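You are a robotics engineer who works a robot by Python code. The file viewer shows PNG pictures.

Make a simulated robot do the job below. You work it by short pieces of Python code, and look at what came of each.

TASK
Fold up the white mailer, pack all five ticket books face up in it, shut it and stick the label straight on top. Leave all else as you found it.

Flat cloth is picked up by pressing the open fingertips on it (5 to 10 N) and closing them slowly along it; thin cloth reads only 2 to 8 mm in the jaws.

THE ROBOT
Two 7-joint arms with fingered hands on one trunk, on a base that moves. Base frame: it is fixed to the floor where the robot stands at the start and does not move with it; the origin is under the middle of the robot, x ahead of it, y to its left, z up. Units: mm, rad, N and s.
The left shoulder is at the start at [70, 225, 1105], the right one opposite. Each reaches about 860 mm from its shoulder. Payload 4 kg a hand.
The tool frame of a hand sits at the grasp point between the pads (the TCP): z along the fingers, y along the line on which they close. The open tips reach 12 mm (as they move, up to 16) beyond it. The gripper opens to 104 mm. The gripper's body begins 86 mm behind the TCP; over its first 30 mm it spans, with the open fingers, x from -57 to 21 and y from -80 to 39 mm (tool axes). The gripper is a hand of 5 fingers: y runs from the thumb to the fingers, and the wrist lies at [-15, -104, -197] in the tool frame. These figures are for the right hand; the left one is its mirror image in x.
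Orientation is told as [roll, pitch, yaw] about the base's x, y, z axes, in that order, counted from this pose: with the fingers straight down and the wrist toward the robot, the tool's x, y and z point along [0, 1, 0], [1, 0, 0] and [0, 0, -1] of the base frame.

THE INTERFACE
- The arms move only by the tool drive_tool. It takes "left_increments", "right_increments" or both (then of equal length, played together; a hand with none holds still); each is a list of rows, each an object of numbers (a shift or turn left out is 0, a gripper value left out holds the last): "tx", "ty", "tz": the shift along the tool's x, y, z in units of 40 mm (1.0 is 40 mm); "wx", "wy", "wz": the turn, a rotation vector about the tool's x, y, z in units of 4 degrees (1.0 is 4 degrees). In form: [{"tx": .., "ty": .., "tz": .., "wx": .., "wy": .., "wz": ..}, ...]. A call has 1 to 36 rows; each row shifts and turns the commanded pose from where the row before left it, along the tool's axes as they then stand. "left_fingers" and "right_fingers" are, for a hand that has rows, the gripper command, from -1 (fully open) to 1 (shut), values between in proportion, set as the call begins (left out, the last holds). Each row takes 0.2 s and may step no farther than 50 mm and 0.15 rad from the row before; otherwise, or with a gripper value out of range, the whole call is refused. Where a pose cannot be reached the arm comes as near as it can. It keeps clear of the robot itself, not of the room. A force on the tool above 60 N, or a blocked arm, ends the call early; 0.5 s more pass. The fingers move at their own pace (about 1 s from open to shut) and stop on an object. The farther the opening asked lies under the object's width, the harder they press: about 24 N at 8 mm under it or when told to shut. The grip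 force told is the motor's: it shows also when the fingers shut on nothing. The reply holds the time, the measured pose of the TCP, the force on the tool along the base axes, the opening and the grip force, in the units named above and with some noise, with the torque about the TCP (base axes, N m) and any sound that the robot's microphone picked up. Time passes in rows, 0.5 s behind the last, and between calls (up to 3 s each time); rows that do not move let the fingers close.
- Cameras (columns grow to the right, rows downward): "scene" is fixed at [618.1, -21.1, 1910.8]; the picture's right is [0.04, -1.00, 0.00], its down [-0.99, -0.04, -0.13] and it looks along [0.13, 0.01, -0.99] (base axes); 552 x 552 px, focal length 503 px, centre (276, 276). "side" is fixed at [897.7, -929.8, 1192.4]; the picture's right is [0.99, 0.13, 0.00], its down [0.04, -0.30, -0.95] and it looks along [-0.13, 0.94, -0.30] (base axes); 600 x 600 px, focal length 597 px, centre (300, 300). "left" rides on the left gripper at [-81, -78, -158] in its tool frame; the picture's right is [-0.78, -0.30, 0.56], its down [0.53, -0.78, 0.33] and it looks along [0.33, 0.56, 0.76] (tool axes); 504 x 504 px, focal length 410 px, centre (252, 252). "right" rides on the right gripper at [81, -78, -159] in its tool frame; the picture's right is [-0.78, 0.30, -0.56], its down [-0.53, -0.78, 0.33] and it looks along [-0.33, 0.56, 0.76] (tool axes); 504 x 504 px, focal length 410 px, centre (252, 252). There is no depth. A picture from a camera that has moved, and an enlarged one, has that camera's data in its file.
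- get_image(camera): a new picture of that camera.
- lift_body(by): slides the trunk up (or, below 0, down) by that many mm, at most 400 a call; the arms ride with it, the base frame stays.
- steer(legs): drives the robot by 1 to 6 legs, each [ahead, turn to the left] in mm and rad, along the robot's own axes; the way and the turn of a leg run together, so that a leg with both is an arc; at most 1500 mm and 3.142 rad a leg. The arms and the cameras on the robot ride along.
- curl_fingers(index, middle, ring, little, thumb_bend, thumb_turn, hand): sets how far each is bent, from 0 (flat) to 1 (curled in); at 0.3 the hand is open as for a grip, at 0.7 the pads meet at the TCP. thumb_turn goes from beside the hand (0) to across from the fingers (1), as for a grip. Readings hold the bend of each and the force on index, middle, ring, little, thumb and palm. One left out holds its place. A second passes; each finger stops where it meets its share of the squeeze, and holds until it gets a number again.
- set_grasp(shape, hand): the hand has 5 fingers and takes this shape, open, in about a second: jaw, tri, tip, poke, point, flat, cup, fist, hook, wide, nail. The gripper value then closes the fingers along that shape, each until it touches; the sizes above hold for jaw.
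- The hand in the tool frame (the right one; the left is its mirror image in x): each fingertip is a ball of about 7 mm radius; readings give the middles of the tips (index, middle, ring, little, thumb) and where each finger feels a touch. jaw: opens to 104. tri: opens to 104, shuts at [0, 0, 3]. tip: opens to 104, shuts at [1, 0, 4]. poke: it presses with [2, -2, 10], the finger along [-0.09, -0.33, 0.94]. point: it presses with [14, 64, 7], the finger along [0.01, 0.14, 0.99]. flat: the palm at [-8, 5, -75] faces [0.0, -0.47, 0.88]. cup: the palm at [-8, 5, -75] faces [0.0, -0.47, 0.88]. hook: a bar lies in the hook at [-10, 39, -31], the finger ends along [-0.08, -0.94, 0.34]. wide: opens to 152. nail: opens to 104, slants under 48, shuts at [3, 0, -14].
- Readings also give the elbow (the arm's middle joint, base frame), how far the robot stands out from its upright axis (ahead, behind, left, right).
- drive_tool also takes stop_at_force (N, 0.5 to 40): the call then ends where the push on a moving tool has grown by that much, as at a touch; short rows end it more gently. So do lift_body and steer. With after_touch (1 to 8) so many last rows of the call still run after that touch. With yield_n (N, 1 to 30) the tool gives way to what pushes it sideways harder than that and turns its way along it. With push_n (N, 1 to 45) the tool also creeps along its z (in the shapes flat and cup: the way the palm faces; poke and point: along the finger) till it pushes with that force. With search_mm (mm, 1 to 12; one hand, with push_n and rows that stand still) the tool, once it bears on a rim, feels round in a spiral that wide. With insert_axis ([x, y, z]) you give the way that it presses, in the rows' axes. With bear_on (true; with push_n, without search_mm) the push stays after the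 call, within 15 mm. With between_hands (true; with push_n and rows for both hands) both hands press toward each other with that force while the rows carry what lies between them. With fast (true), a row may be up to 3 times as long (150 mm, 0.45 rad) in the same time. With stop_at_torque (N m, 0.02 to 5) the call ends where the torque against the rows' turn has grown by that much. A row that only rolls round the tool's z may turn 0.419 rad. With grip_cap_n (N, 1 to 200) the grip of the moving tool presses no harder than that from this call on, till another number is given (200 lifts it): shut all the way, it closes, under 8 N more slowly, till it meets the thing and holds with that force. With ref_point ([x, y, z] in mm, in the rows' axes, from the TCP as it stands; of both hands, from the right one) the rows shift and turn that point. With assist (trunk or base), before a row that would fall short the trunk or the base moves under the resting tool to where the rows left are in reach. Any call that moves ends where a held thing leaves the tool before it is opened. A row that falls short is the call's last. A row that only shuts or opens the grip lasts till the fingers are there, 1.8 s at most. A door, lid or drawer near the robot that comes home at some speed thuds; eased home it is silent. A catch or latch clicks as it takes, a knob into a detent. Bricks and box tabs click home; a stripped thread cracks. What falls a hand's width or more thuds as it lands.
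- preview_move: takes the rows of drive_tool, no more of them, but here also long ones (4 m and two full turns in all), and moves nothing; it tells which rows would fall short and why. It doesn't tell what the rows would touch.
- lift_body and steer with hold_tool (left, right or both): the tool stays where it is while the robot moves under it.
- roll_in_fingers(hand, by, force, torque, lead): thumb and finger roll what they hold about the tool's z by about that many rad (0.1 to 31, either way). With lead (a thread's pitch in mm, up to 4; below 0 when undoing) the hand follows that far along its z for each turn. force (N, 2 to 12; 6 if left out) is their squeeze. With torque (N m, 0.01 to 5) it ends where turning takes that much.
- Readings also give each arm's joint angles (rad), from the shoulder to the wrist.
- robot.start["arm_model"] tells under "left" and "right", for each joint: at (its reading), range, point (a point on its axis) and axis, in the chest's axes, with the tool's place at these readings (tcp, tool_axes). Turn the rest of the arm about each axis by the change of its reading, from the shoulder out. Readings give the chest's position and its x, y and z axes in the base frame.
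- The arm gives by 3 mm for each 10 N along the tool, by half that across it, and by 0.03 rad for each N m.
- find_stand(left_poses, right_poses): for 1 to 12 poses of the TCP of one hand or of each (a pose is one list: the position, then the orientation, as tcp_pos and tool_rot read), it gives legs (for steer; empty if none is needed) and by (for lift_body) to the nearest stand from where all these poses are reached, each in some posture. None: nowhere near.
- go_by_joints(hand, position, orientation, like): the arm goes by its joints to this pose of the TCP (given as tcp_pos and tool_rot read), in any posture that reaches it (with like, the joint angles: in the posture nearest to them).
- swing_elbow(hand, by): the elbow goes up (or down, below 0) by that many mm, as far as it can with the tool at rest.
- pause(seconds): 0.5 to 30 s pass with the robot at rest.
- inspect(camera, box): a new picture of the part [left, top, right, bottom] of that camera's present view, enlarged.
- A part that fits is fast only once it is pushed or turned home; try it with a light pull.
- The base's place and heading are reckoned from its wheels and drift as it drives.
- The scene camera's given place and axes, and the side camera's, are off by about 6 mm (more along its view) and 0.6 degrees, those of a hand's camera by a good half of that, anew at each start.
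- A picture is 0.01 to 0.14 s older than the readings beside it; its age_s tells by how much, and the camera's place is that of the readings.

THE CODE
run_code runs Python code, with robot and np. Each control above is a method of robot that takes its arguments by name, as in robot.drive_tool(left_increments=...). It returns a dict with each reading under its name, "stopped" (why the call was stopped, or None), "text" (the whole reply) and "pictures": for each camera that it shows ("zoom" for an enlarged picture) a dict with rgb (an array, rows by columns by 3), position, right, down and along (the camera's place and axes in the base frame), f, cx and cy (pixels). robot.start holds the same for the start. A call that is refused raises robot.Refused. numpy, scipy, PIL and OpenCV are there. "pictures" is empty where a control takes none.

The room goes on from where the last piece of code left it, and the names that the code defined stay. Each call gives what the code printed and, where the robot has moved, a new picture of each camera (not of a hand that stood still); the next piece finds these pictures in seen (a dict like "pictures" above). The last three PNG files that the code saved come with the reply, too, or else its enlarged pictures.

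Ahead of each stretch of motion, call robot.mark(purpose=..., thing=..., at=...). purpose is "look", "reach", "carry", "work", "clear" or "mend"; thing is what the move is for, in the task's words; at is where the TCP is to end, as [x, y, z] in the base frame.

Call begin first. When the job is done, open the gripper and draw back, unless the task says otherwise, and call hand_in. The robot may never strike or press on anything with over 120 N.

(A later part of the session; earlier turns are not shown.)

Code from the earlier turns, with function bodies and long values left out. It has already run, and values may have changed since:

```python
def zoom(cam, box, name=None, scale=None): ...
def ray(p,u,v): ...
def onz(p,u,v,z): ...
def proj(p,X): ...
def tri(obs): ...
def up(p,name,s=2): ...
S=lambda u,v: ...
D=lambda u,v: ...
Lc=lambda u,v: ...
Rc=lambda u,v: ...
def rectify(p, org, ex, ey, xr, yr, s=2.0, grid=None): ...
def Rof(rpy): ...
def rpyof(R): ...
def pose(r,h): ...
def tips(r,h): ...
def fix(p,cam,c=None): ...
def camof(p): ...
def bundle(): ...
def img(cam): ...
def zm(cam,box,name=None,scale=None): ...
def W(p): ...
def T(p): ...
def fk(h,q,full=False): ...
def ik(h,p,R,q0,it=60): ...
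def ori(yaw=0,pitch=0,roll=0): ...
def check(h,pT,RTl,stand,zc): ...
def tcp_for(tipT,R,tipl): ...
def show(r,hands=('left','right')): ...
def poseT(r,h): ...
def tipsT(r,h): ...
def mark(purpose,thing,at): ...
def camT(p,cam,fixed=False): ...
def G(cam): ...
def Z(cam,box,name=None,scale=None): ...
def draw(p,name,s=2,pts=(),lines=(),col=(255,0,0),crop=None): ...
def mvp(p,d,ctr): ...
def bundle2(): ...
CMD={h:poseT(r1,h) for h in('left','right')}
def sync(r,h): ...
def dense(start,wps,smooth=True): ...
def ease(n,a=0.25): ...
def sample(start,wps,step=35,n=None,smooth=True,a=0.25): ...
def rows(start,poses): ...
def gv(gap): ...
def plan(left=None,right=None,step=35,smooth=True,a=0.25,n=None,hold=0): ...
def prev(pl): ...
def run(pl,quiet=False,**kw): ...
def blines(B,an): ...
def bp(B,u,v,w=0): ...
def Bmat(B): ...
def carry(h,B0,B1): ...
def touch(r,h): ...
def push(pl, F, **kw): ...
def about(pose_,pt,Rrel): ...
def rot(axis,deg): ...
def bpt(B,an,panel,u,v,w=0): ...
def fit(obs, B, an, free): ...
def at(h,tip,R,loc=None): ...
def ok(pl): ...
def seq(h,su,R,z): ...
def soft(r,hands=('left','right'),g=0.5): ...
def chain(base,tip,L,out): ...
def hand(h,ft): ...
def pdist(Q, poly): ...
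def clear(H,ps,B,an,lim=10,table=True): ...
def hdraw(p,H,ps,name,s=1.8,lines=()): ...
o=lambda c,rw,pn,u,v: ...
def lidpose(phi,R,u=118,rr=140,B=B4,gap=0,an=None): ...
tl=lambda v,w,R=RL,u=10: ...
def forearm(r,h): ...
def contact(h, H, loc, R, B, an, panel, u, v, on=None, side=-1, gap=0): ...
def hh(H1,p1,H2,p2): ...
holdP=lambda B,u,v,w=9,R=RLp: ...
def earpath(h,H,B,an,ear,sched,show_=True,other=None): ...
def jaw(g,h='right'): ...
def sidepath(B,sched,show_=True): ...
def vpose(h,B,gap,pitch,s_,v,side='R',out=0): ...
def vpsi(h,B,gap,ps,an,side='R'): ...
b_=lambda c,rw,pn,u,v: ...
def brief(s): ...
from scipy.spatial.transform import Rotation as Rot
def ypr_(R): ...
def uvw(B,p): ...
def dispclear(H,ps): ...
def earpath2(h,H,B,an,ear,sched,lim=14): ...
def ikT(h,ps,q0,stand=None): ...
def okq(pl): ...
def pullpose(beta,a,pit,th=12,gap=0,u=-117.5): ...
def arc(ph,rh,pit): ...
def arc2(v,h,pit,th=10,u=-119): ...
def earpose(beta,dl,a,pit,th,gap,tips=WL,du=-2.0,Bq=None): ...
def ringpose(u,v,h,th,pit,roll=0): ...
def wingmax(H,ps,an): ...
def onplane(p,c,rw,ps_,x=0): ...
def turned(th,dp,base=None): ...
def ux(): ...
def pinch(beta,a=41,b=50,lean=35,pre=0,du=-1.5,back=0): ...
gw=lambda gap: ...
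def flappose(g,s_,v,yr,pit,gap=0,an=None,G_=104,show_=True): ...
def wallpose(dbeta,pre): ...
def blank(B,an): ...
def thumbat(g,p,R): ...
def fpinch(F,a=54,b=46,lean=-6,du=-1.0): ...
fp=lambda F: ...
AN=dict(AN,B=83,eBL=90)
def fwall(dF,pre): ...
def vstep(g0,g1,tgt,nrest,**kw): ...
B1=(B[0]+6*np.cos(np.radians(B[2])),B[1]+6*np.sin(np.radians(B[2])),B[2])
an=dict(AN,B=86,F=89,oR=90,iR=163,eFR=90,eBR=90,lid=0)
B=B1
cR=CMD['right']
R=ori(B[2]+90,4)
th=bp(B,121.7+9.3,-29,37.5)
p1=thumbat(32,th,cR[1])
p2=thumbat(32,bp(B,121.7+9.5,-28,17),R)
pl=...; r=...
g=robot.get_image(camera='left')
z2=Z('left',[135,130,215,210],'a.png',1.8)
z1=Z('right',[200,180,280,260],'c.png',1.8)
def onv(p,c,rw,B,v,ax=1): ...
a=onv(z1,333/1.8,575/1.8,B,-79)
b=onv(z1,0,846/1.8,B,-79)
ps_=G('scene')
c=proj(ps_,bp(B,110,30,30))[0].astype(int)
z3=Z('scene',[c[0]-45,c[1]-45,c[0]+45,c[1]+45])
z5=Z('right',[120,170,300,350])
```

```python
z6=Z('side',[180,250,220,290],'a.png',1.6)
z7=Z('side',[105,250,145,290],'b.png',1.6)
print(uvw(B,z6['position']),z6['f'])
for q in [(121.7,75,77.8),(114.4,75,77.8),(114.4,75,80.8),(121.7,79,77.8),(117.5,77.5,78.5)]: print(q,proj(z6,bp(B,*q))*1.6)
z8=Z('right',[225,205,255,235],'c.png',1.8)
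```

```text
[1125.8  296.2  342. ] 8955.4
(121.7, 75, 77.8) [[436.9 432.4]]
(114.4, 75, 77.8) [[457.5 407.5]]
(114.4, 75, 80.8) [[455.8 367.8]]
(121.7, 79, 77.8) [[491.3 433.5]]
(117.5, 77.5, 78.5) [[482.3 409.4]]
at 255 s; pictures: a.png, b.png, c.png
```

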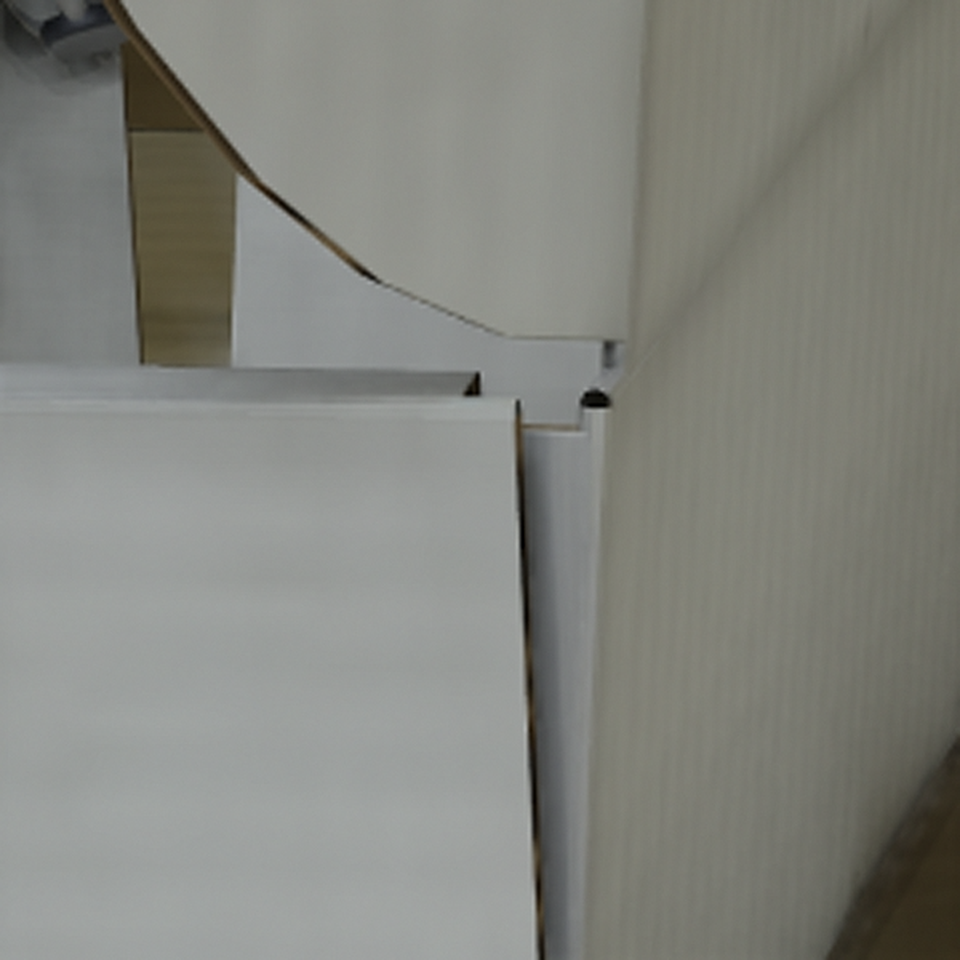

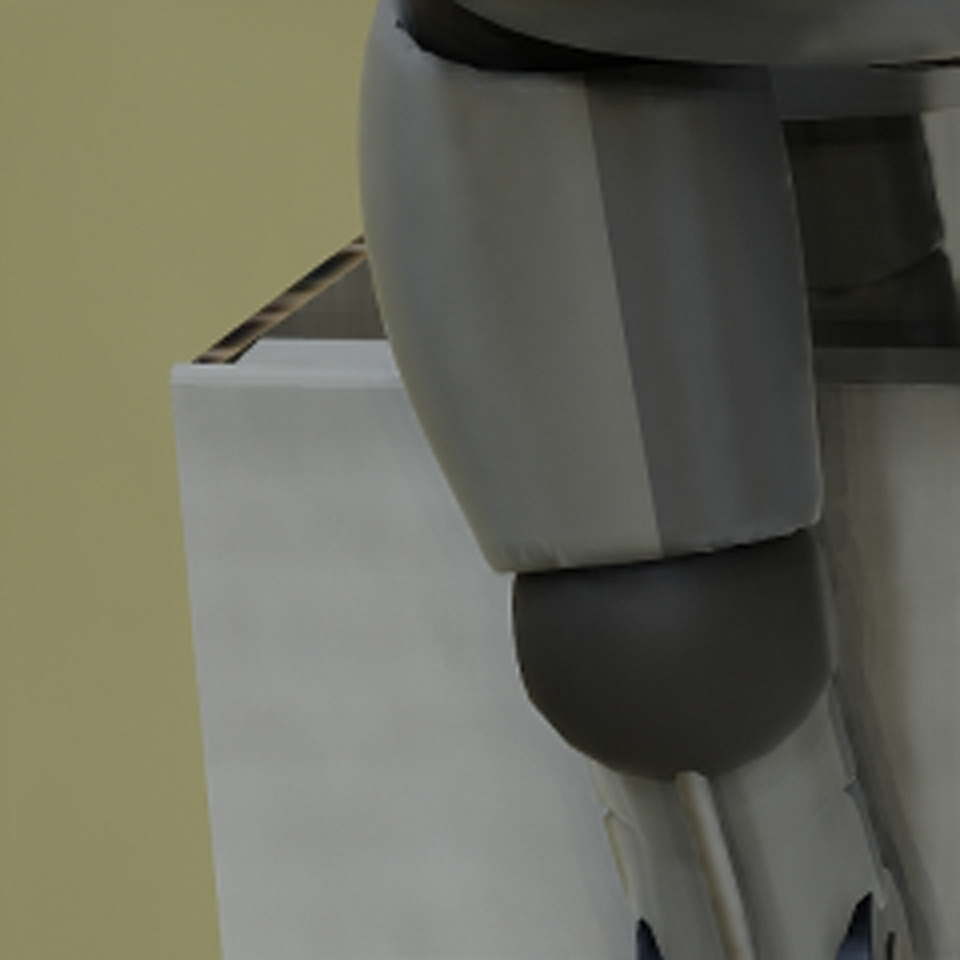

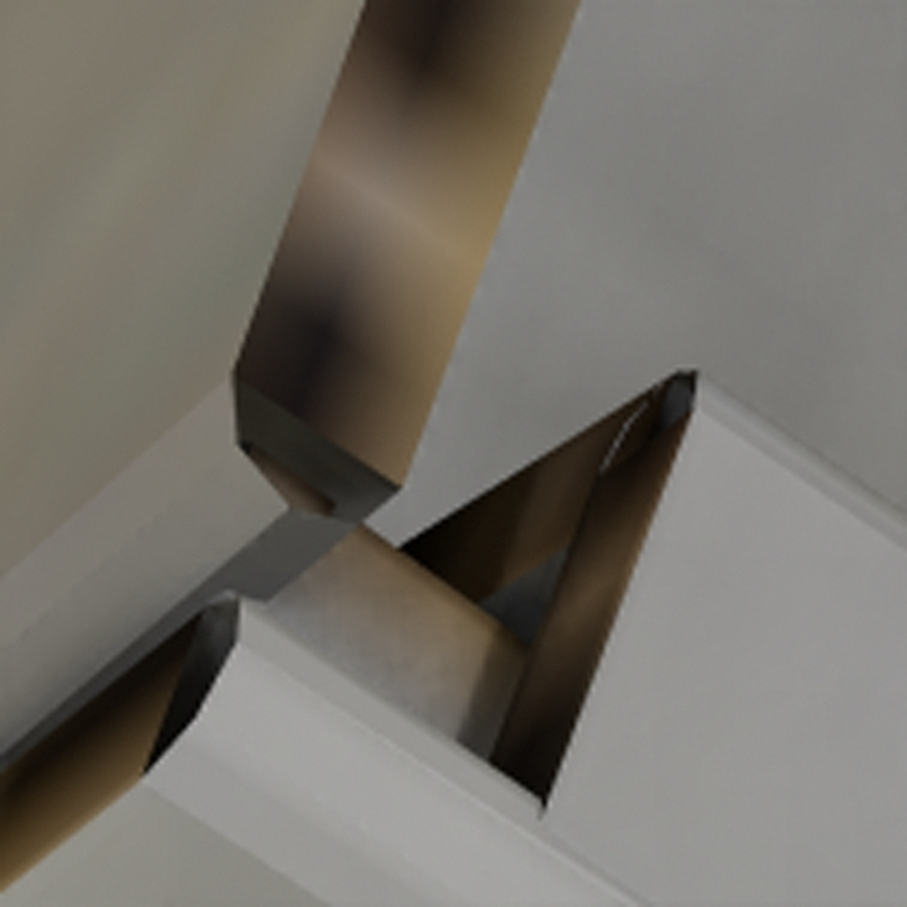

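```python
AN.update(B=85,iR=165)
for pit in(-15,-20,-25,-30):
  for g in(32,8):
    R=ori(B[2]+90,pit); J=jaw(g); H=hand('right',J)
    dz=(R@(J[4]-J[1]))[2]
    ps=contact('right',H,J[4],R,B,AN,'oR',121.7+12.5+dz-1.5,-28,on=['oR','rR'])
    print(pit,g,'thumb',uvw(B,ps[0]+R@J[4]),'mid',uvw(B,ps[0]+R@J[1]),clear(H,ps,B,dict(AN,iR=165 if g>20 else 180),9))
  print(okq(plan(right=[ps])))
```

```text
-15 32 thumb [208.9 -28.   25.5] mid [164.1 -17.1  12.5] [(-0.0, 'oR', 'M1', [162, -18, -9]), (3.7, 'rR', 'M1', [185, -19, 3]), (4.2, 'eFR', 'M1', [178, -117, -14]), (5.7, 'table', 'I3'), (7.3, 'eBR', 'R1', [199, 114, -15])]
-15 8 thumb [191.4 -28.   19.4] mid [169.5 -17.   12.5] [(0.0, 'oR', 'M1', [198, -19, -10]), (0.0, 'rR', 'M1', [188, -19, 0]), (4.7, 'eFR', 'M1', [178, -145, -15]), (5.9, 'table', 'I3'), (7.3, 'iR', 'M1', [205, -19, 18]), (8.9, 'eBR', 'R1', [198, 110, -17])]
(True, 'every row is in reach')
-20 32 thumb [210.  -28.   29.4] mid [166.5 -17.1  12.5] [(-0.0, 'oR', 'M1', [159, -18, -9]), (0.0, 'rR', 'M1', [188, -19, -2]), (4.2, 'eFR', 'M1', [178, -114, -14]), (5.6, 'table', 'I3'), (6.9, 'eBR', 'R1', [198, 111, -15]), (7.3, 'iR', 'M1', [202, -19, 17])]
-20 8 thumb [196.6 -28.   21.3] mid [175.4 -17.   12.5] [(0.0, 'oR', 'M1', [202, -19, -10]), (0.0, 'rR', 'M1', [188, -19, -4]), (5.4, 'eFR', 'M1', [178, -149, -15]), (5.9, 'table', 'I3'), (7.0, 'iR', 'M1', [201, -19, 17])]
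(True, 'every row is in reach')
-25 32 thumb [213.9 -28.   33.1] mid [172.  -17.1  12.5] [(-0.0, 'oR', 'M1', [195, -19, -10]), (0.4, 'rR', 'M1', [189, -19, -6]), (4.9, 'eFR', 'M1', [178, -142, -15]), (5.6, 'table', 'I3'), (7.0, 'iR', 'M1', [197, -19, 15])]
-25 8 thumb [202.5 -28.   23.1] mid [182.2 -17.   12.5] [(0.0, 'oR', 'M1', [198, -19, -10]), (0.0, 'rR', 'M1', [188, -19, 0]), (5.9, 'table', 'I3'), (6.1, 'eFR', 'M1', [178, -145, -16]), (7.2, 'iR', 'M0', [198, -19, 16])]
(True, 'every row is in reach')
-30 32 thumb [218.5 -28.   36.7] mid [178.6 -17.1  12.5] [(-0.0, 'oR', 'M1', [199, -19, -10]), (-0.0, 'rR', 'M1', [188, -19, -2]), (5.5, 'table', 'I3'), (5.6, 'eFR', 'M1', [178, -146, -16]), (7.2, 'iR', 'M1', [201, -19, 17])]
-30 8 thumb [209.1 -28.   24.8] mid [189.8 -17.   12.5] [(0.0, 'oR', 'M0', [201, -19, -10]), (0.0, 'rR', 'M0', [188, -19, -3]), (5.2, 'table', 'M2'), (6.8, 'eFR', 'M1', [177, -148, -17]), (7.1, 'iR', 'M0', [202, -19, 17])]
(True, 'every row is in reach')
at 255 s; pictures: scene, side
```

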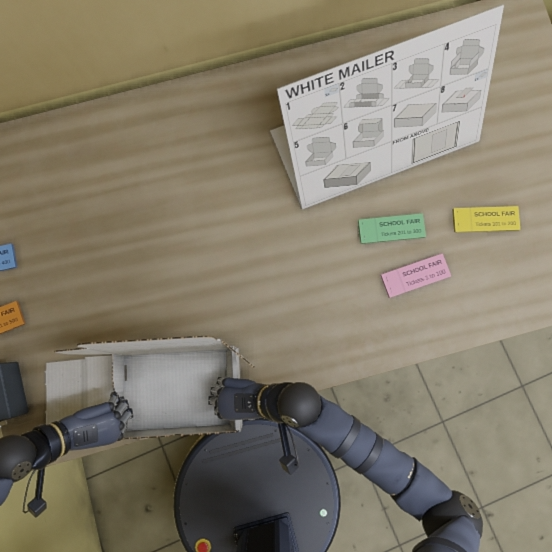

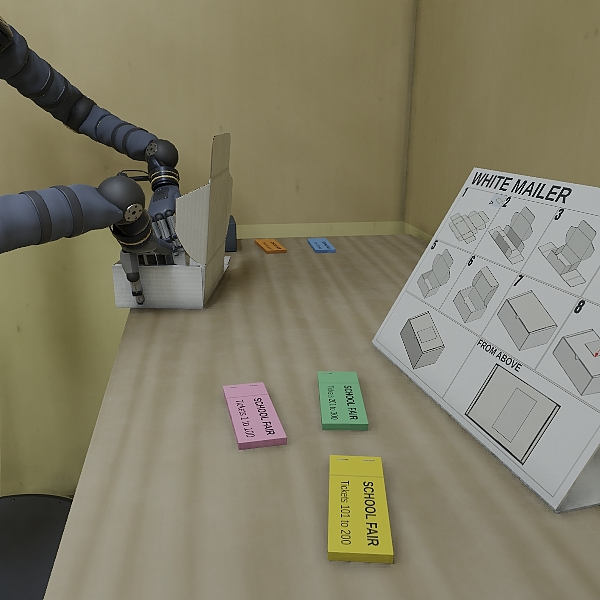

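```python
for pit in(-12,-16,-20,-25,-30):
  for g in(32,20,8):
    R=ori(B[2]+90,pit); J=jaw(g); H=hand('right',J)
    dz=(R@(J[4]-J[1]))[2]
    ps=thumbat(g,bp(B,121.7+9.5,-28,12.5+dz),R)
    print(pit,g,'thumb',uvw(B,ps[0]+R@J[4]),'mid',uvw(B,ps[0]+R@J[1]),[c for c in clear(H,ps,B,dict(AN,iR={32:165,20:172,8:180}[g]),9) if c[1][0]!='e'])
  print(okq(plan(right=[ps])))
```

```text
-12 32 thumb [131.2 -28.   23.2] mid [ 85.7 -17.1  12.5] [(-0.0, 'oR', 'T3', [143, -28, -10]), (2.6, 'iR', 'M3', [277, -17, -11]), (2.8, 'bot', 'I3', [85, -34, 11]), (5.8, 'table', 'I3'), (7.3, 'rR', 'T1', [179, -32, -12])]
-12 20 thumb [131.2 -28.   20.7] mid [ 97.4 -17.   12.5] [(-0.3, 'iR', 'M3', [273, -17, -8]), (-0.0, 'oR', 'T3', [141, -28, -10]), (2.9, 'bot', 'I3', [97, -34, 11]), (5.9, 'table', 'I3'), (8.4, 'rR', 'T1', [178, -32, -16])]
-12 8 thumb [131.2 -28.   18.2] mid [109.  -17.   12.5] [(-2.6, 'iR', 'M3', [271, -17, -5]), (-0.0, 'oR', 'T3', [138, -28, -9]), (2.9, 'bot', 'I3', [109, -34, 11]), (5.9, 'table', 'I3')]
(True, 'every row is in reach')
-16 32 thumb [131.2 -28.   26.3] mid [ 86.6 -17.1  12.5] [(0.0, 'oR', 'T3', [147, -28, -10]), (1.8, 'iR', 'M3', [277, -17, -10]), (2.7, 'bot', 'I3', [86, -34, 11]), (5.5, 'rR', 'T1', [184, -32, -15]), (5.7, 'table', 'I3')]
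-16 20 thumb [131.2 -28.   23.1] mid [ 98.  -17.   12.5] [(-0.9, 'iR', 'M3', [273, -17, -7]), (-0.0, 'oR', 'T3', [143, -28, -10]), (2.8, 'bot', 'I3', [97, -34, 11]), (5.7, 'rR', 'T1', [181, -32, -12]), (5.8, 'table', 'I3')]
-16 8 thumb [131.2 -28.   19.8] mid [109.4 -17.   12.5] [(-3.0, 'iR', 'M3', [271, -17, -5]), (-0.0, 'oR', 'T3', [140, -28, -10]), (2.9, 'bot', 'I3', [109, -34, 11]), (5.8, 'rR', 'T1', [178, -32, -8]), (5.9, 'table', 'I3')]
(True, 'every row is in reach')
-20 32 thumb [131.2 -28.   29.4] mid [ 87.7 -17.1  12.5] [(0.0, 'oR', 'T3', [150, -28, -10]), (0.7, 'iR', 'M3', [276, -17, -9]), (2.6, 'bot', 'I3', [87, -34, 11]), (3.4, 'rR', 'T2', [183, -31, -5]), (5.6, 'table', 'I3')]
-20 20 thumb [131.2 -28.   25.3] mid [ 98.8 -17.   12.5] [(-1.7, 'iR', 'M3', [273, -17, -6]), (-0.0, 'oR', 'T3', [146, -28, -10]), (2.8, 'bot', 'I3', [98, -34, 11]), (3.6, 'rR', 'T1', [185, -32, -14]), (5.8, 'table', 'I3')]
-20 8 thumb [131.2 -28.   21.3] mid [110.  -17.   12.5] [(-3.6, 'iR', 'M3', [271, -17, -4]), (-0.0, 'oR', 'T3', [141, -28, -10]), (2.6, 'rR', 'T1', [183, -32, -10]), (2.9, 'bot', 'I3', [110, -34, 11]), (5.9, 'table', 'I3')]
(True, 'every row is in reach')
-25 32 thumb [131.2 -28.   33.1] mid [ 89.3 -17.1  12.5] [(-0.9, 'iR', 'M3', [276, -17, -7]), (-0.0, 'oR', 'T3', [153, -28, -9]), (0.1, 'rR', 'T2', [186, -31, -1]), (2.6, 'bot', 'I3', [88, -34, 11]), (5.6, 'table', 'I3')]
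-25 20 thumb [131.2 -28.   28.1] mid [100.1 -17.   12.5] [(-3.0, 'iR', 'M3', [272, -17, -5]), (-0.0, 'oR', 'T3', [148, -28, -10]), (0.1, 'rR', 'T2', [186, -31, -3]), (2.7, 'bot', 'I3', [100, -34, 11]), (5.7, 'table', 'I3')]
-25 8 thumb [131.2 -28.   23.1] mid [110.9 -17.   12.5] [(-4.5, 'iR', 'M3', [271, -17, -4]), (-0.7, 'oR', 'T1', [203, -31, -12]), (-0.7, 'rR', 'T1', [186, -31, -5]), (2.9, 'bot', 'I3', [111, -34, 11]), (5.9, 'table', 'I3')]
(True, 'every row is in reach')
-30 32 thumb [131.2 -28.   36.7] mid [ 91.3 -17.1  12.5] [(-3.1, 'oR', 'T2', [201, -31, -8]), (-3.1, 'rR', 'T2', [191, -31, -4]), (-2.7, 'iR', 'M3', [275, -17, -5]), (2.5, 'bot', 'I3', [90, -34, 10]), (5.5, 'table', 'I3')]
-30 20 thumb [131.2 -28.   30.8] mid [101.6 -17.   12.5] [(-4.4, 'iR', 'M3', [272, -17, -4]), (-3.2, 'oR', 'T2', [203, -31, -8]), (-3.2, 'rR', 'T2', [191, -31, -5]), (2.7, 'bot', 'I3', [101, -34, 11]), (5.7, 'table', 'I3')]
-30 8 thumb [131.2 -28.   24.8] mid [111.9 -17.   12.5] [(-5.5, 'iR', 'M3', [271, -17, -3]), (-4.2, 'oR', 'T2', [197, -31, -8]), (-4.2, 'rR', 'T1', [191, -31, -6]), (2.2, 'bot', 'M2', [95, -17, 11]), (5.2, 'table', 'M2')]
(True, 'every row is in reach')
at 255 s; pictures: scene, side
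```

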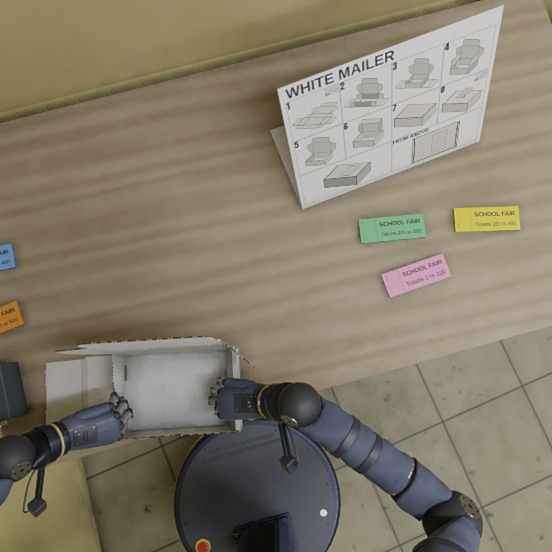

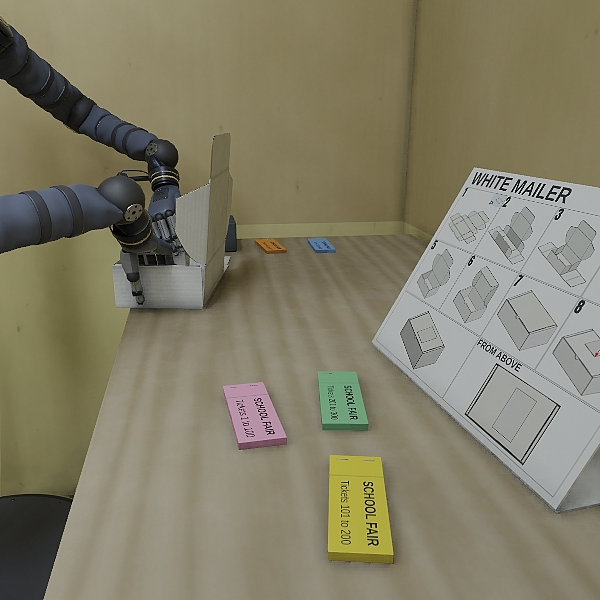

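```python
sync(r,'right'); cR=CMD['right']; R=ori(B[2]+90,-18)
p1=thumbat(33,bp(B,121.7+9.3,-29,18.5),cR[1]); p2=thumbat(33,bp(B,121.7+9.5,-28,29),R)
p1=(p1[0]*0.75+p2[0]*0.25,ori(B[2]+90,0))
pl={'right':[p1]+sample(p1,[p2],n=3,a=0)}
mark('work','right inner wall of the mailer',p2[0])
if ok(pl):
    r=run(pl,right_fingers=gv(33)); touch(r,'right'); print([uvw(B,t) for t in tipsT(r,'right')])
    p3=thumbat(14,bp(B,121.7+8,-28,28),R)
    pl=plan(right=[p3],n=3,a=0,hold=4)
    r=run(pl,right_fingers=1,grip_cap_n=200); touch(r,'right'); show(r,['left']); print([uvw(B,t) for t in tipsT(r,'right')], r['right_moment'],r['right_gripper_force'])
z2=Z('left',[60,60,240,240],'b.png',1.6)
z6=Z('side',[180,250,220,290],'a.png',1.2)
```

```text
4 rows ok
R t=256.3 p[88.1 28.  26.9] ypr[ 77.3 -17.8  -0.2] F[2.5 0.3 0.2] gap 32.4 ff[1.7, 0.8, 0.0, 0.0, 4.0, 0.0] q[0.33, 0.41, -0.81, 1.87, -2.46, 1.48, 2.68] elb[ 360.1 -173.6  198.3]
  > right joints allow a turn about the tool's z of: [0.349, -6.109]
   off [-1.8  0.8  2.6] [ 0.3  0.2 -0. ]
  touch [[1.6, -1.9, 5.4], [1.2, -4.8, 3.6], None, None, [2.2, -9.7, -53.7]] tips [[5.7, 20.9, 2.5], [-11.9, 22.2, 2.8], [-26.8, 22.8, 0.2], [-41.5, 23.6, -13.0], [0.2, -18.6, 2.2]]
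[array([ 85.8, -33.2,  18.1]), array([ 84.7, -15.6,  17.5]), array([83.3, -0.7, 19.9]), array([78.5, 13.9, 32.2]), array([123.3, -27.8,  30.5])]
R t=258.2 p[95.  25.7 27.7] ypr[ 77.5 -18.   -0. ] F[ 0.7 -0.7 -0.4] gap 13.4 ff[9.8, 5.7, 0.7, 0.0, 17.3, 0.0] q[0.32, 0.43, -0.8, 1.88, -2.45, 1.48, 2.67] elb[ 366.9 -175.7  200.2]
  > right joints allow a turn about the tool's z of: [0.349, -6.109]
   off [-2.4  0.1  1.5] [ 0.  0. -0.]
  touch [[0.0, -4.0, -0.5], [-1.2, -3.4, 1.2], [-0.4, -5.4, 1.1], None, [0.9, 4.8, -1.6]] tips [[5.4, 12.1, 3.7], [-10.8, 12.5, 3.6], [-26.3, 13.8, -1.1], [-41.8, 12.4, -12.7], [0.6, -7.1, 0.5]]
L t=258.2 p[-136.8   71.2   49.7] ypr[-103.3   -0.1   15.6] F[-2.1 -0.2  1.2] gap 0.0 ff[1.8, 2.6, 3.0, 0.0, 9.3, 0.0] q[0.69, 0.95, -1.23, 1.84, 1.5, -0.79, -1.28] elb[-463.  -142.8  327.6]
  > right joints allow a turn about the tool's z of: [0.349, -6.109]
[array([101.7, -33.8,  20.4]), array([101.3, -17.6,  20.4]), array([98.6, -2.1, 24.5]), array([96.4, 13.4, 35.9]), array([119. , -29. ,  29.4])] [0.08, -0.02, 0.05] 24.2
at 258 s; pictures: scene, right, side, b.png, a.png
```

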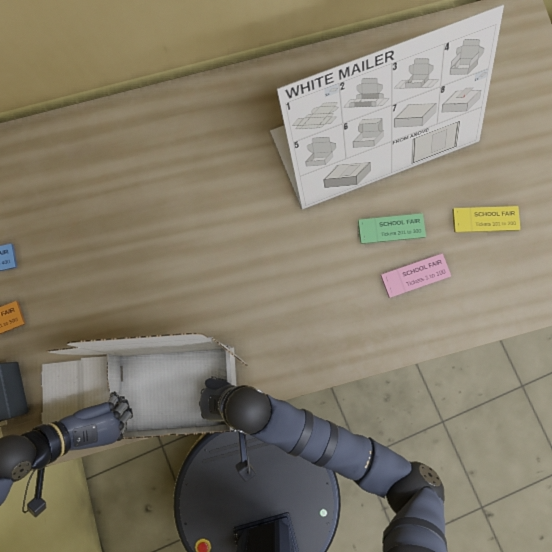

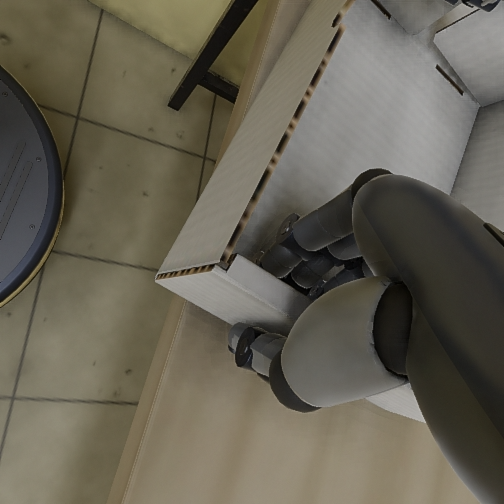

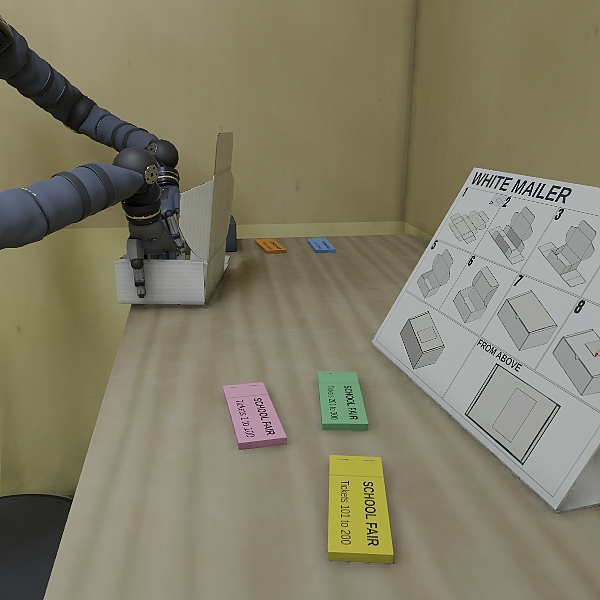

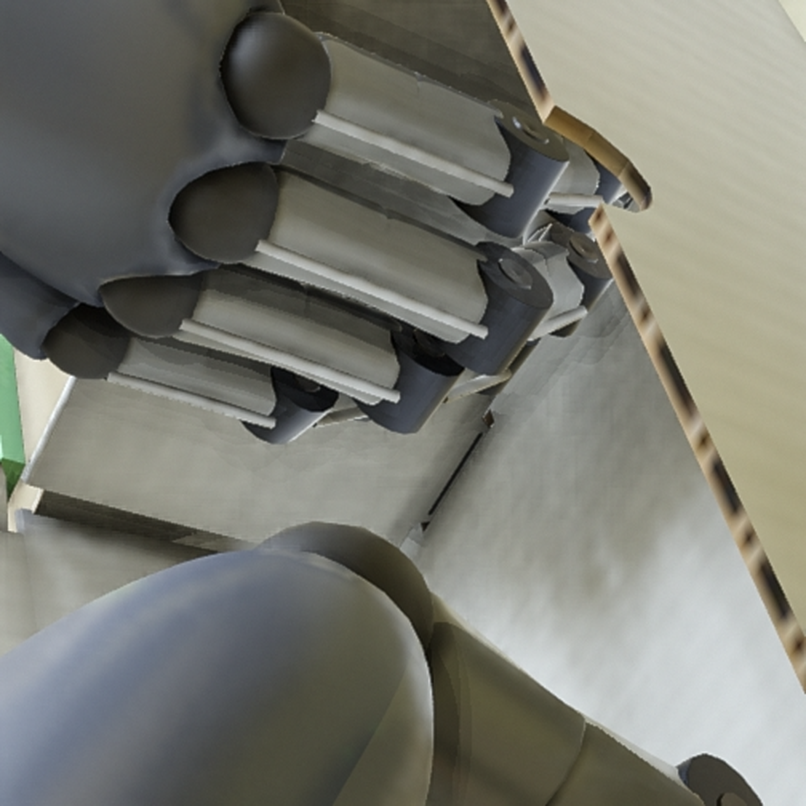

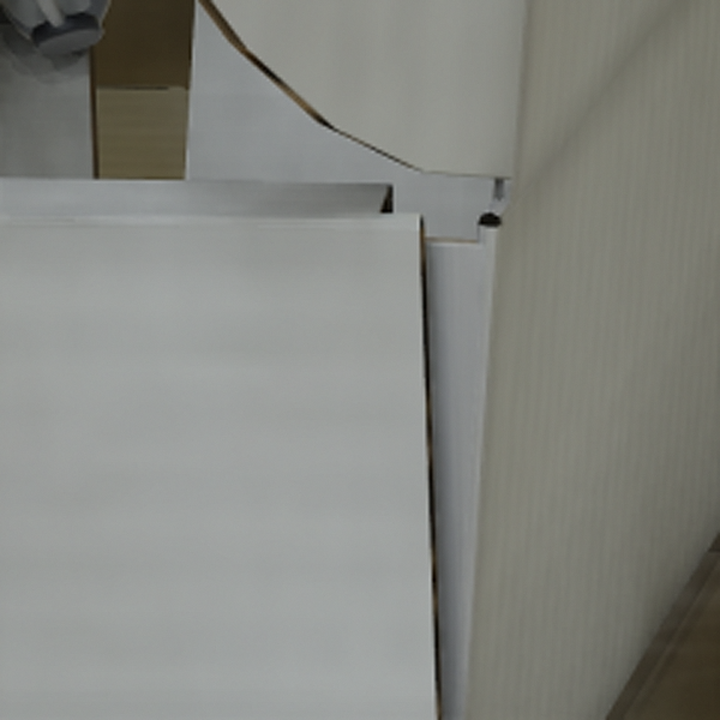

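```python
z2=Z('left',[135,135,195,195],'a.png',1.8)
pd=Z('side',[105,220,225,340],'c.png',1.6)
ps_=G('scene'); c=proj(ps_,bp(B,0,0,30))[0].astype(int); z3=Z('scene',[c[0]-80,c[1]-80,c[0]+80,c[1]+80])
B2=(B[0]-10*np.cos(np.radians(B[2])),B[1]-10*np.sin(np.radians(B[2])),B[2])
draw(z3,'b.png',1.8,lines=blines(B2,dict(AN,B=82,iR=180)))
```

```text
at 258 s; pictures: a.png, c.png, b.png
```

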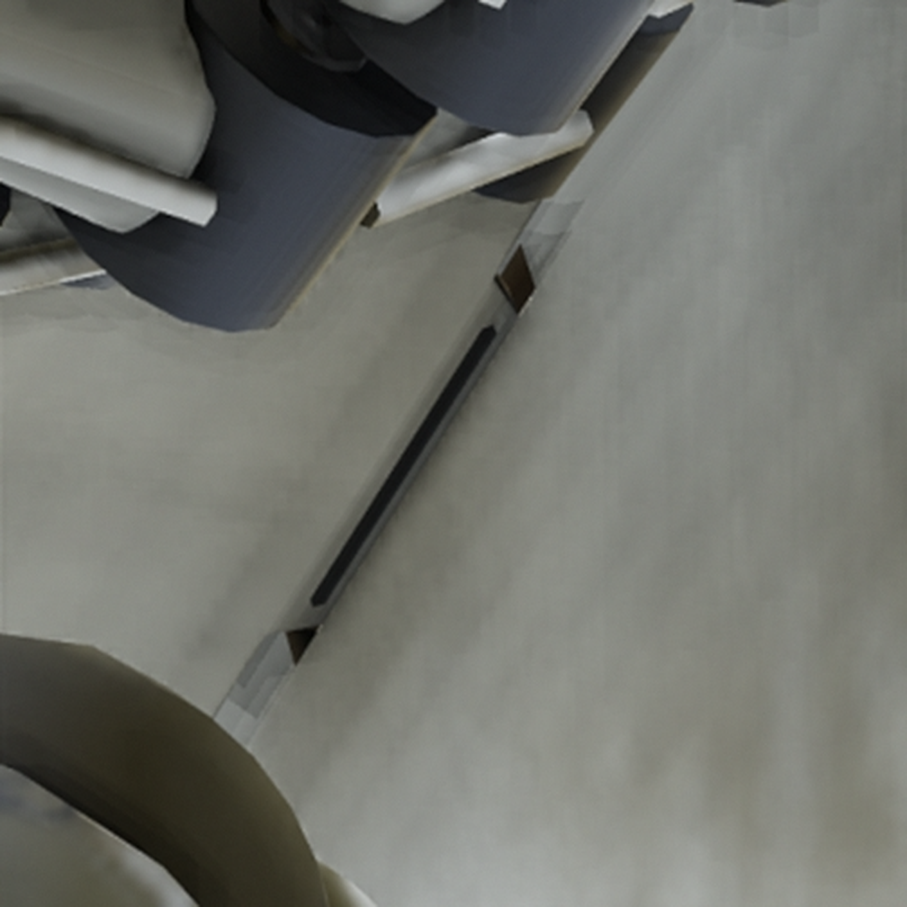

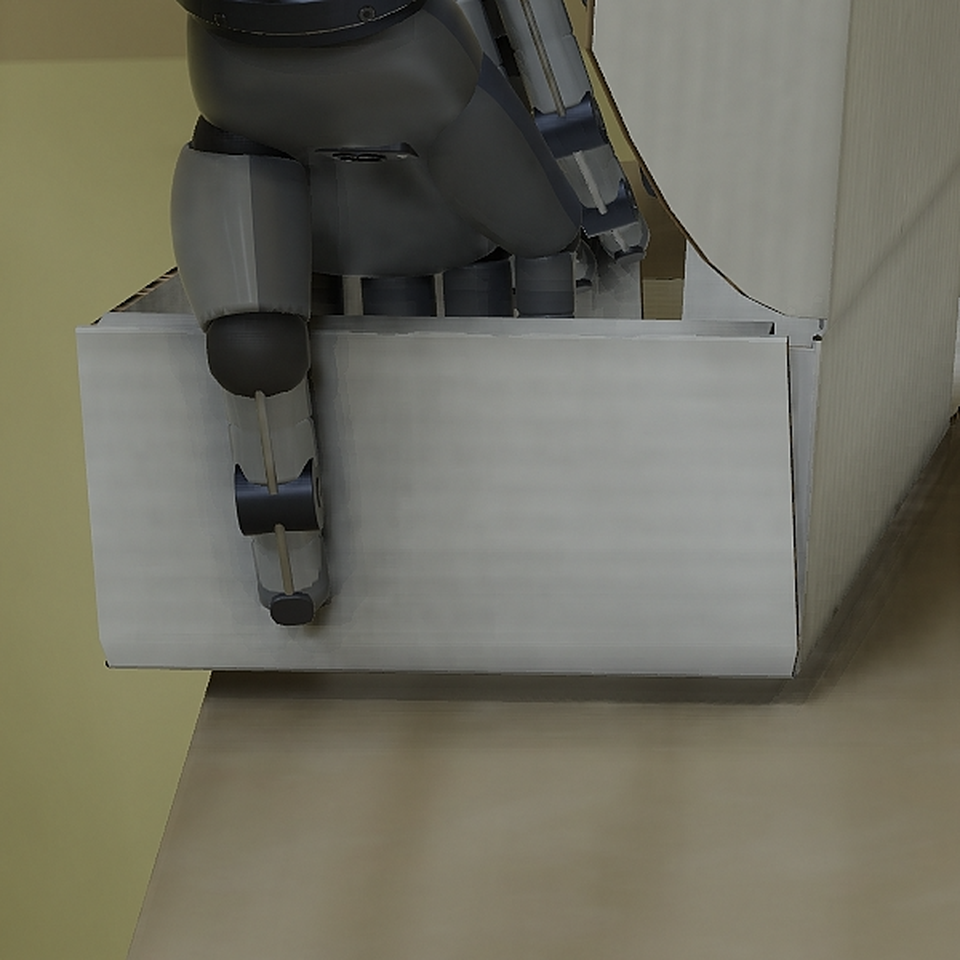

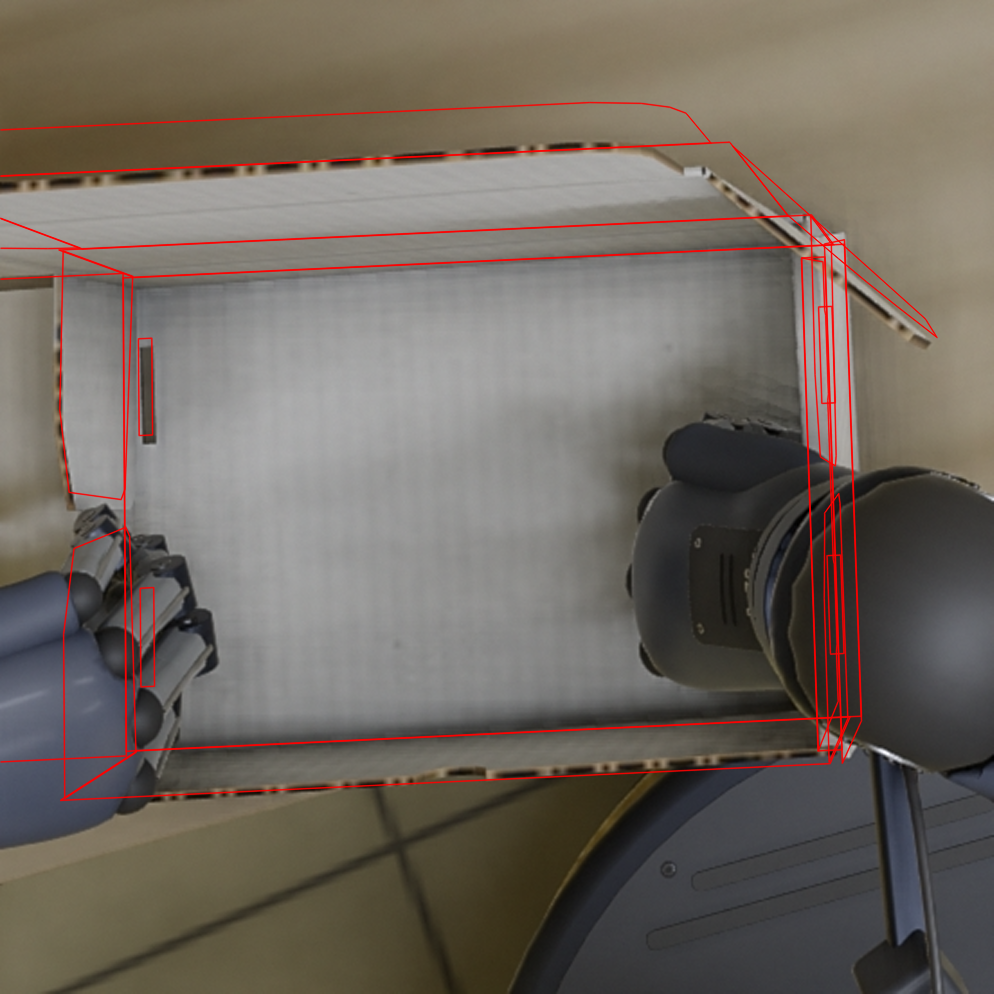

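```python
B=(B2[0],B2[1]-0.5,B2[2]+0.6); AN.update(B=84.5,iR=180)
sync(r,'right'); cR=CMD['right']; t1=(cR[0]+[0,0,-12]+4*ux(),cR[1])
mark('work','tabs of the right inner wall',t1[0])
pl=plan(right=[t1],n=5,a=0,hold=2)
if ok(pl):
    r=run(pl,stop_at_force=14); touch(r,'right'); show(r,['left']); print([uvw(B,t) for t in tipsT(r,'right')], r['right_moment'],r['right_gripper_force'])
z2=Z('left',[125,125,205,205],'a.png',1.6)
z6=Z('side',[105,220,225,340],'c.png',1.6)
```

```text
7 rows ok
R t=259.7 p[95.4 25.7 22.6] ypr[ 77.3 -17.5  -0.3] F[ 0.4  0.3 11.4] gap 11.5 ff[10.5, 8.1, 0.7, 0.0, 19.4, 0.1] q[0.31, 0.43, -0.8, 1.87, -2.46, 1.46, 2.66] elb[ 367.1 -180.3  199.3]
  > right joints allow a turn about the tool's z of: [0.349, -6.109]
   off [-3.5  0.9  6.9] [ 0.4  0.4 -0. ]
  touch [[0.7, -4.6, 0.5], [-2.3, -4.4, 2.7], [0.3, -4.7, 2.9], None, [-0.2, 4.6, -1.2]] tips [[5.4, 12.1, 3.7], [-9.5, 13.4, 3.1], [-26.8, 13.4, -1.3], [-42.0, 11.4, -13.7], [1.3, -7.5, 1.6]]
L t=259.7 p[-136.9   71.    49.8] ypr[-103.1   -0.1   15.6] F[-1.9  1.9  0.9] gap 0.0 ff[2.2, 2.6, 2.5, 0.1, 8.8, 0.0] q[0.69, 0.94, -1.23, 1.84, 1.5, -0.79, -1.28] elb[-463.  -142.8  327.6]
  > right joints allow a turn about the tool's z of: [0.349, -6.109]
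[array([111.6, -34.3,  15.4]), array([110.4, -19.3,  15.7]), array([109.2,  -2.1,  19.9]), array([107.6,  13.1,  32.4]), array([129.7, -30.4,  23.3])] [0.19, -0.01, 0.04] 24.3
at 260 s; pictures: scene, right, side, a.png, c.png
```

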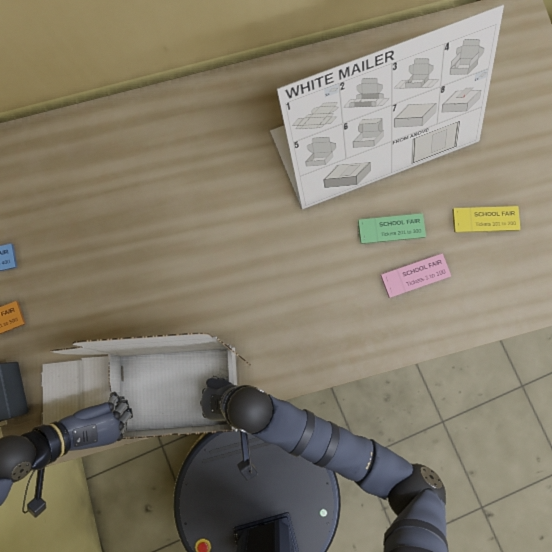

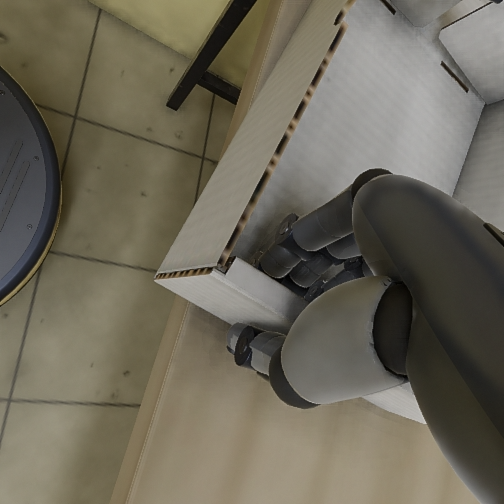

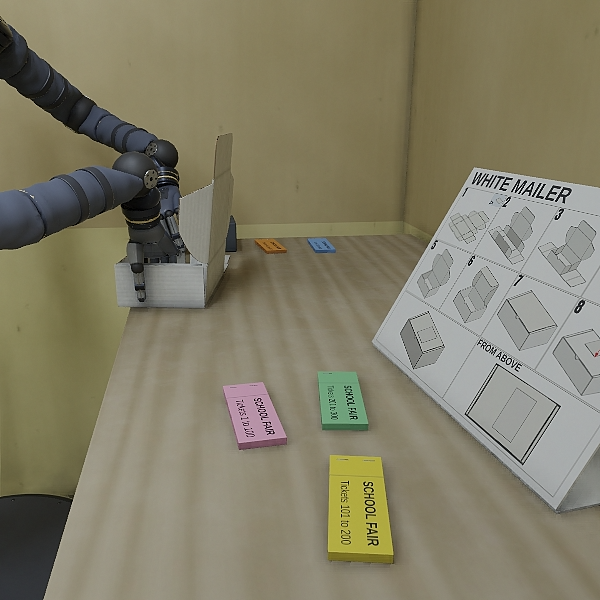

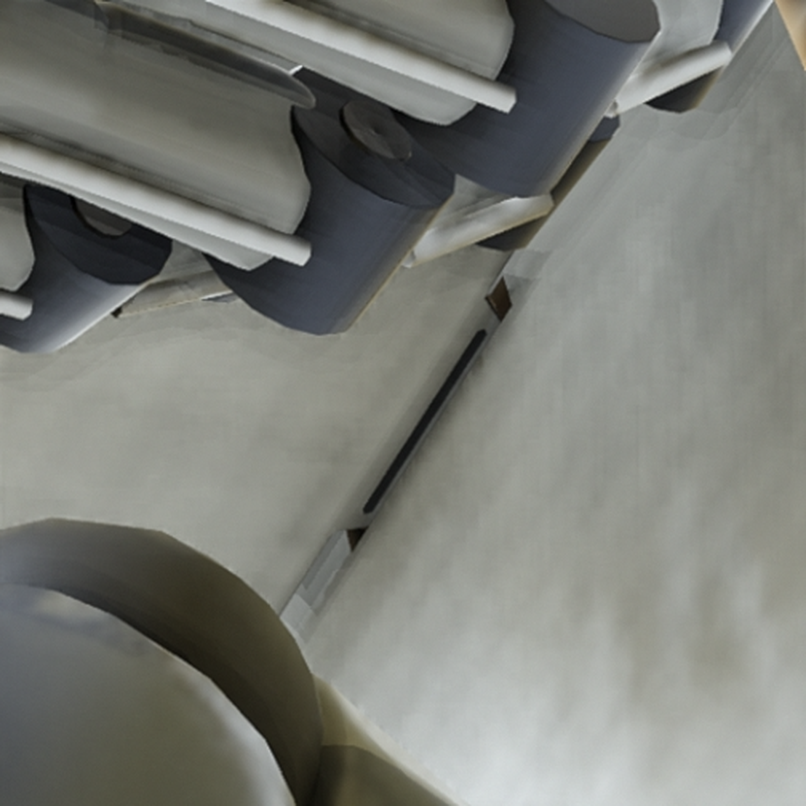

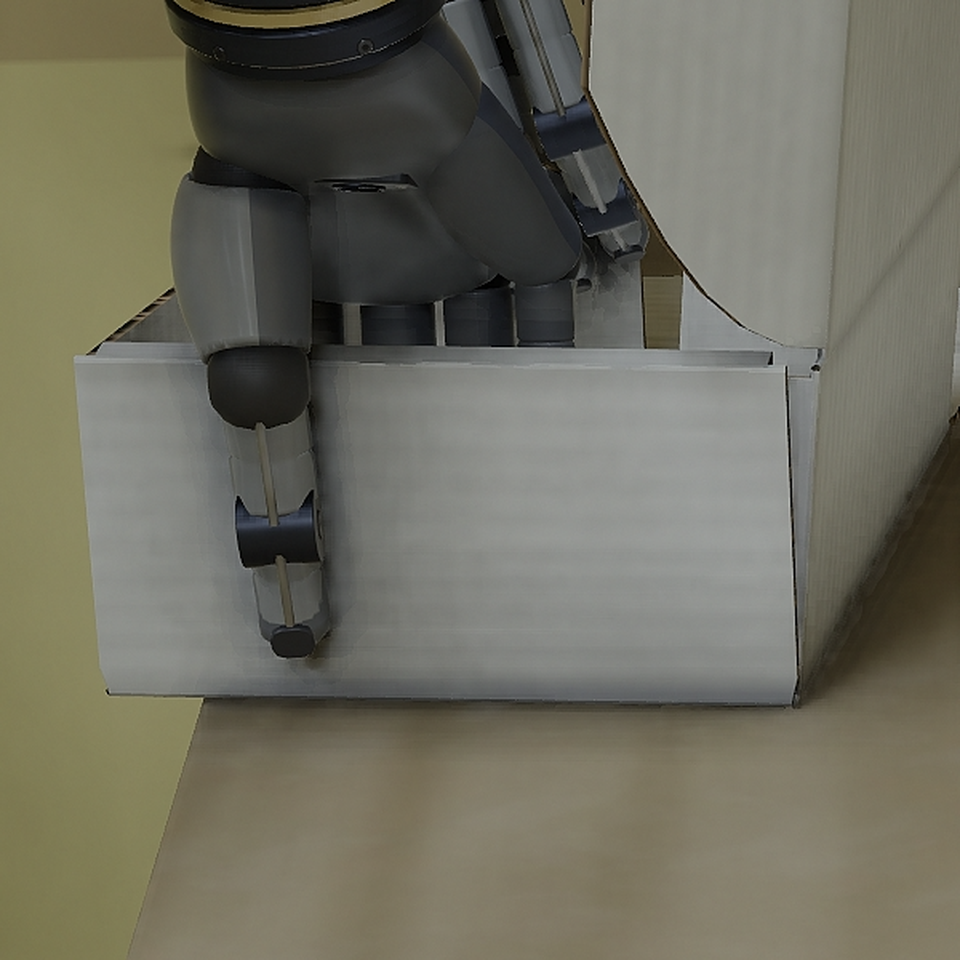

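```python
for pit in(10,15,20,25,30):
  for w_ in (14,22):
    g=10;R=ori(B[2]+90,pit); J=jaw(g); H=hand('right',J)
    ps=thumbat(g,bp(B,121.7+9.5,-28,w_),R)
    print(pit,w_,'mid',uvw(B,ps[0]+R@J[1]),[c for c in clear(H,ps,B,AN,7) if c[1][0]!='e'])
```

```text
10 14 mid [106.5 -17.   17.3] [(-1.6, 'iR', 'L1', [198, 18, -4]), (-1.6, 'rR', 'L1', [209, 18, -7]), (-0.0, 'oR', 'T3', [134, -28, -9]), (6.0, 'table', 'T3'), (6.2, 'bot', 'T3', [131, -28, 12])]
10 22 mid [106.5 -17.   25.3] [(-0.1, 'iR', 'M3', [258, -17, -8]), (-0.0, 'oR', 'T3', [142, -28, -9]), (2.9, 'rR', 'L1', [214, 17, -9])]
15 14 mid [106.9 -17.   19.5] [(-5.4, 'iR', 'L1', [202, 17, -3]), (-5.4, 'rR', 'L1', [208, 17, -3]), (-0.0, 'oR', 'T3', [134, -28, -9]), (6.0, 'table', 'T3'), (6.2, 'bot', 'T3', [131, -28, 12])]
15 22 mid [106.9 -17.   27.5] [(-1.1, 'iR', 'L3', [239, 14, -6]), (-0.0, 'oR', 'T3', [142, -28, -9]), (0.4, 'rR', 'L1', [213, 17, -5])]
20 14 mid [107.5 -17.   21.6] [(-6.6, 'iR', 'L1', [206, 17, -3]), (-6.5, 'rR', 'L1', [208, 17, 1]), (-3.4, 'oR', 'L1', [202, 17, 4]), (6.0, 'table', 'T3'), (6.2, 'bot', 'T3', [131, -28, 12])]
20 22 mid [107.5 -17.   29.6] [(-3.1, 'iR', 'L3', [237, 14, -4]), (-2.5, 'rR', 'I1', [211, -38, -5]), (-0.0, 'oR', 'T3', [142, -28, -9])]
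25 14 mid [108.2 -17.   23.6] [(-9.6, 'iR', 'I1', [207, -38, 0]), (-8.5, 'rR', 'L1', [202, 17, -1]), (-4.8, 'oR', 'L1', [199, 17, 4]), (6.0, 'table', 'T3'), (6.2, 'bot', 'T3', [131, -28, 12])]
25 22 mid [108.2 -17.   31.6] [(-5.7, 'iR', 'I1', [204, -37, -4]), (-5.7, 'rR', 'I1', [209, -37, -1]), (-0.0, 'oR', 'T3', [142, -28, -9])]
30 14 mid [109.1 -17.   25.6] [(-9.8, 'rR', 'I1', [200, -38, 0]), (-8.4, 'iR', 'I1', [211, -37, 1]), (-8.1, 'oR', 'I1', [198, -38, 2]), (6.0, 'table', 'T3'), (6.2, 'bot', 'T3', [131, -28, 12])]
30 22 mid [109.1 -17.   33.6] [(-7.5, 'iR', 'L3', [234, 14, 0]), (-7.2, 'rR', 'I1', [204, -37, -2]), (-3.1, 'oR', 'I1', [200, -37, 6])]
at 260 s; pictures: none, as the robot has not moved
```

```python
cR=poseT(r,'right'); CMD['right']=(cR[0]+[0,0,-3],cR[1])
R=ori(B[2]+90,16); p2=thumbat(9,bp(B,121.7+8.6,-29.5,21.5),R); print(uvw(B,p2[0]),uvw(B,cR[0]))
p1=(cR[0]+[0,0,0.0],cR[1])
pl={'right':[p1]+sample(p1,[p2],n=5,a=0)}
mark('work','tabs of the right inner wall',p2[0])
if ok(pl):
    r=run(pl,right_fingers=1,grip_cap_n=5); touch(r,'right'); print([uvw(B,t) for t in tipsT(r,'right')], r['right_moment'],r['right_gripper_force'])
z2=Z('left',[125,125,205,205],'a.png',1.6)
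z6=Z('side',[105,220,225,340],'c.png',1.6)
```

```text
[119.1 -29.5  27.8] [122.1 -29.   22.6]
6 rows ok
R t=261.4 p[95.8 24.6 24.5] ypr[78.4 14.9  0.1] F[ 0.6 -0.4  1.5] gap 9.7 ff[0.1, 0.0, 0.0, 4.0, 5.7, 0.0] q[0.05, 0.59, -0.55, 1.85, -1.89, 0.96, 2.14] elb[ 420.  -256.7  204.6]
  > right joints allow a turn about the tool's z of: [1.047, -4.538]
  > heard: click, click
   off [ 3.4 -1.3 -3.3] [-0.3 -1.1  0.4]
  touch [None, None, None, [-6.1, 5.0, -39.3], [0.3, 5.1, 1.4]] tips [[5.7, 10.6, 2.8], [-11.1, 10.3, 2.9], [-26.9, 12.3, 0.5], [-43.2, 13.0, -12.2], [-0.5, -11.7, 2.7]]
[array([111.8, -35.8,  24.5]), array([111.9, -19. ,  24.3]), array([110.5,  -3.2,  27.1]), array([113. ,  13.1,  39.5]), array([133.3, -29.5,  18.9])] [-0.28, 0.03, 0.21] 4.9
at 261 s; pictures: scene, right, side, a.png, c.png
```

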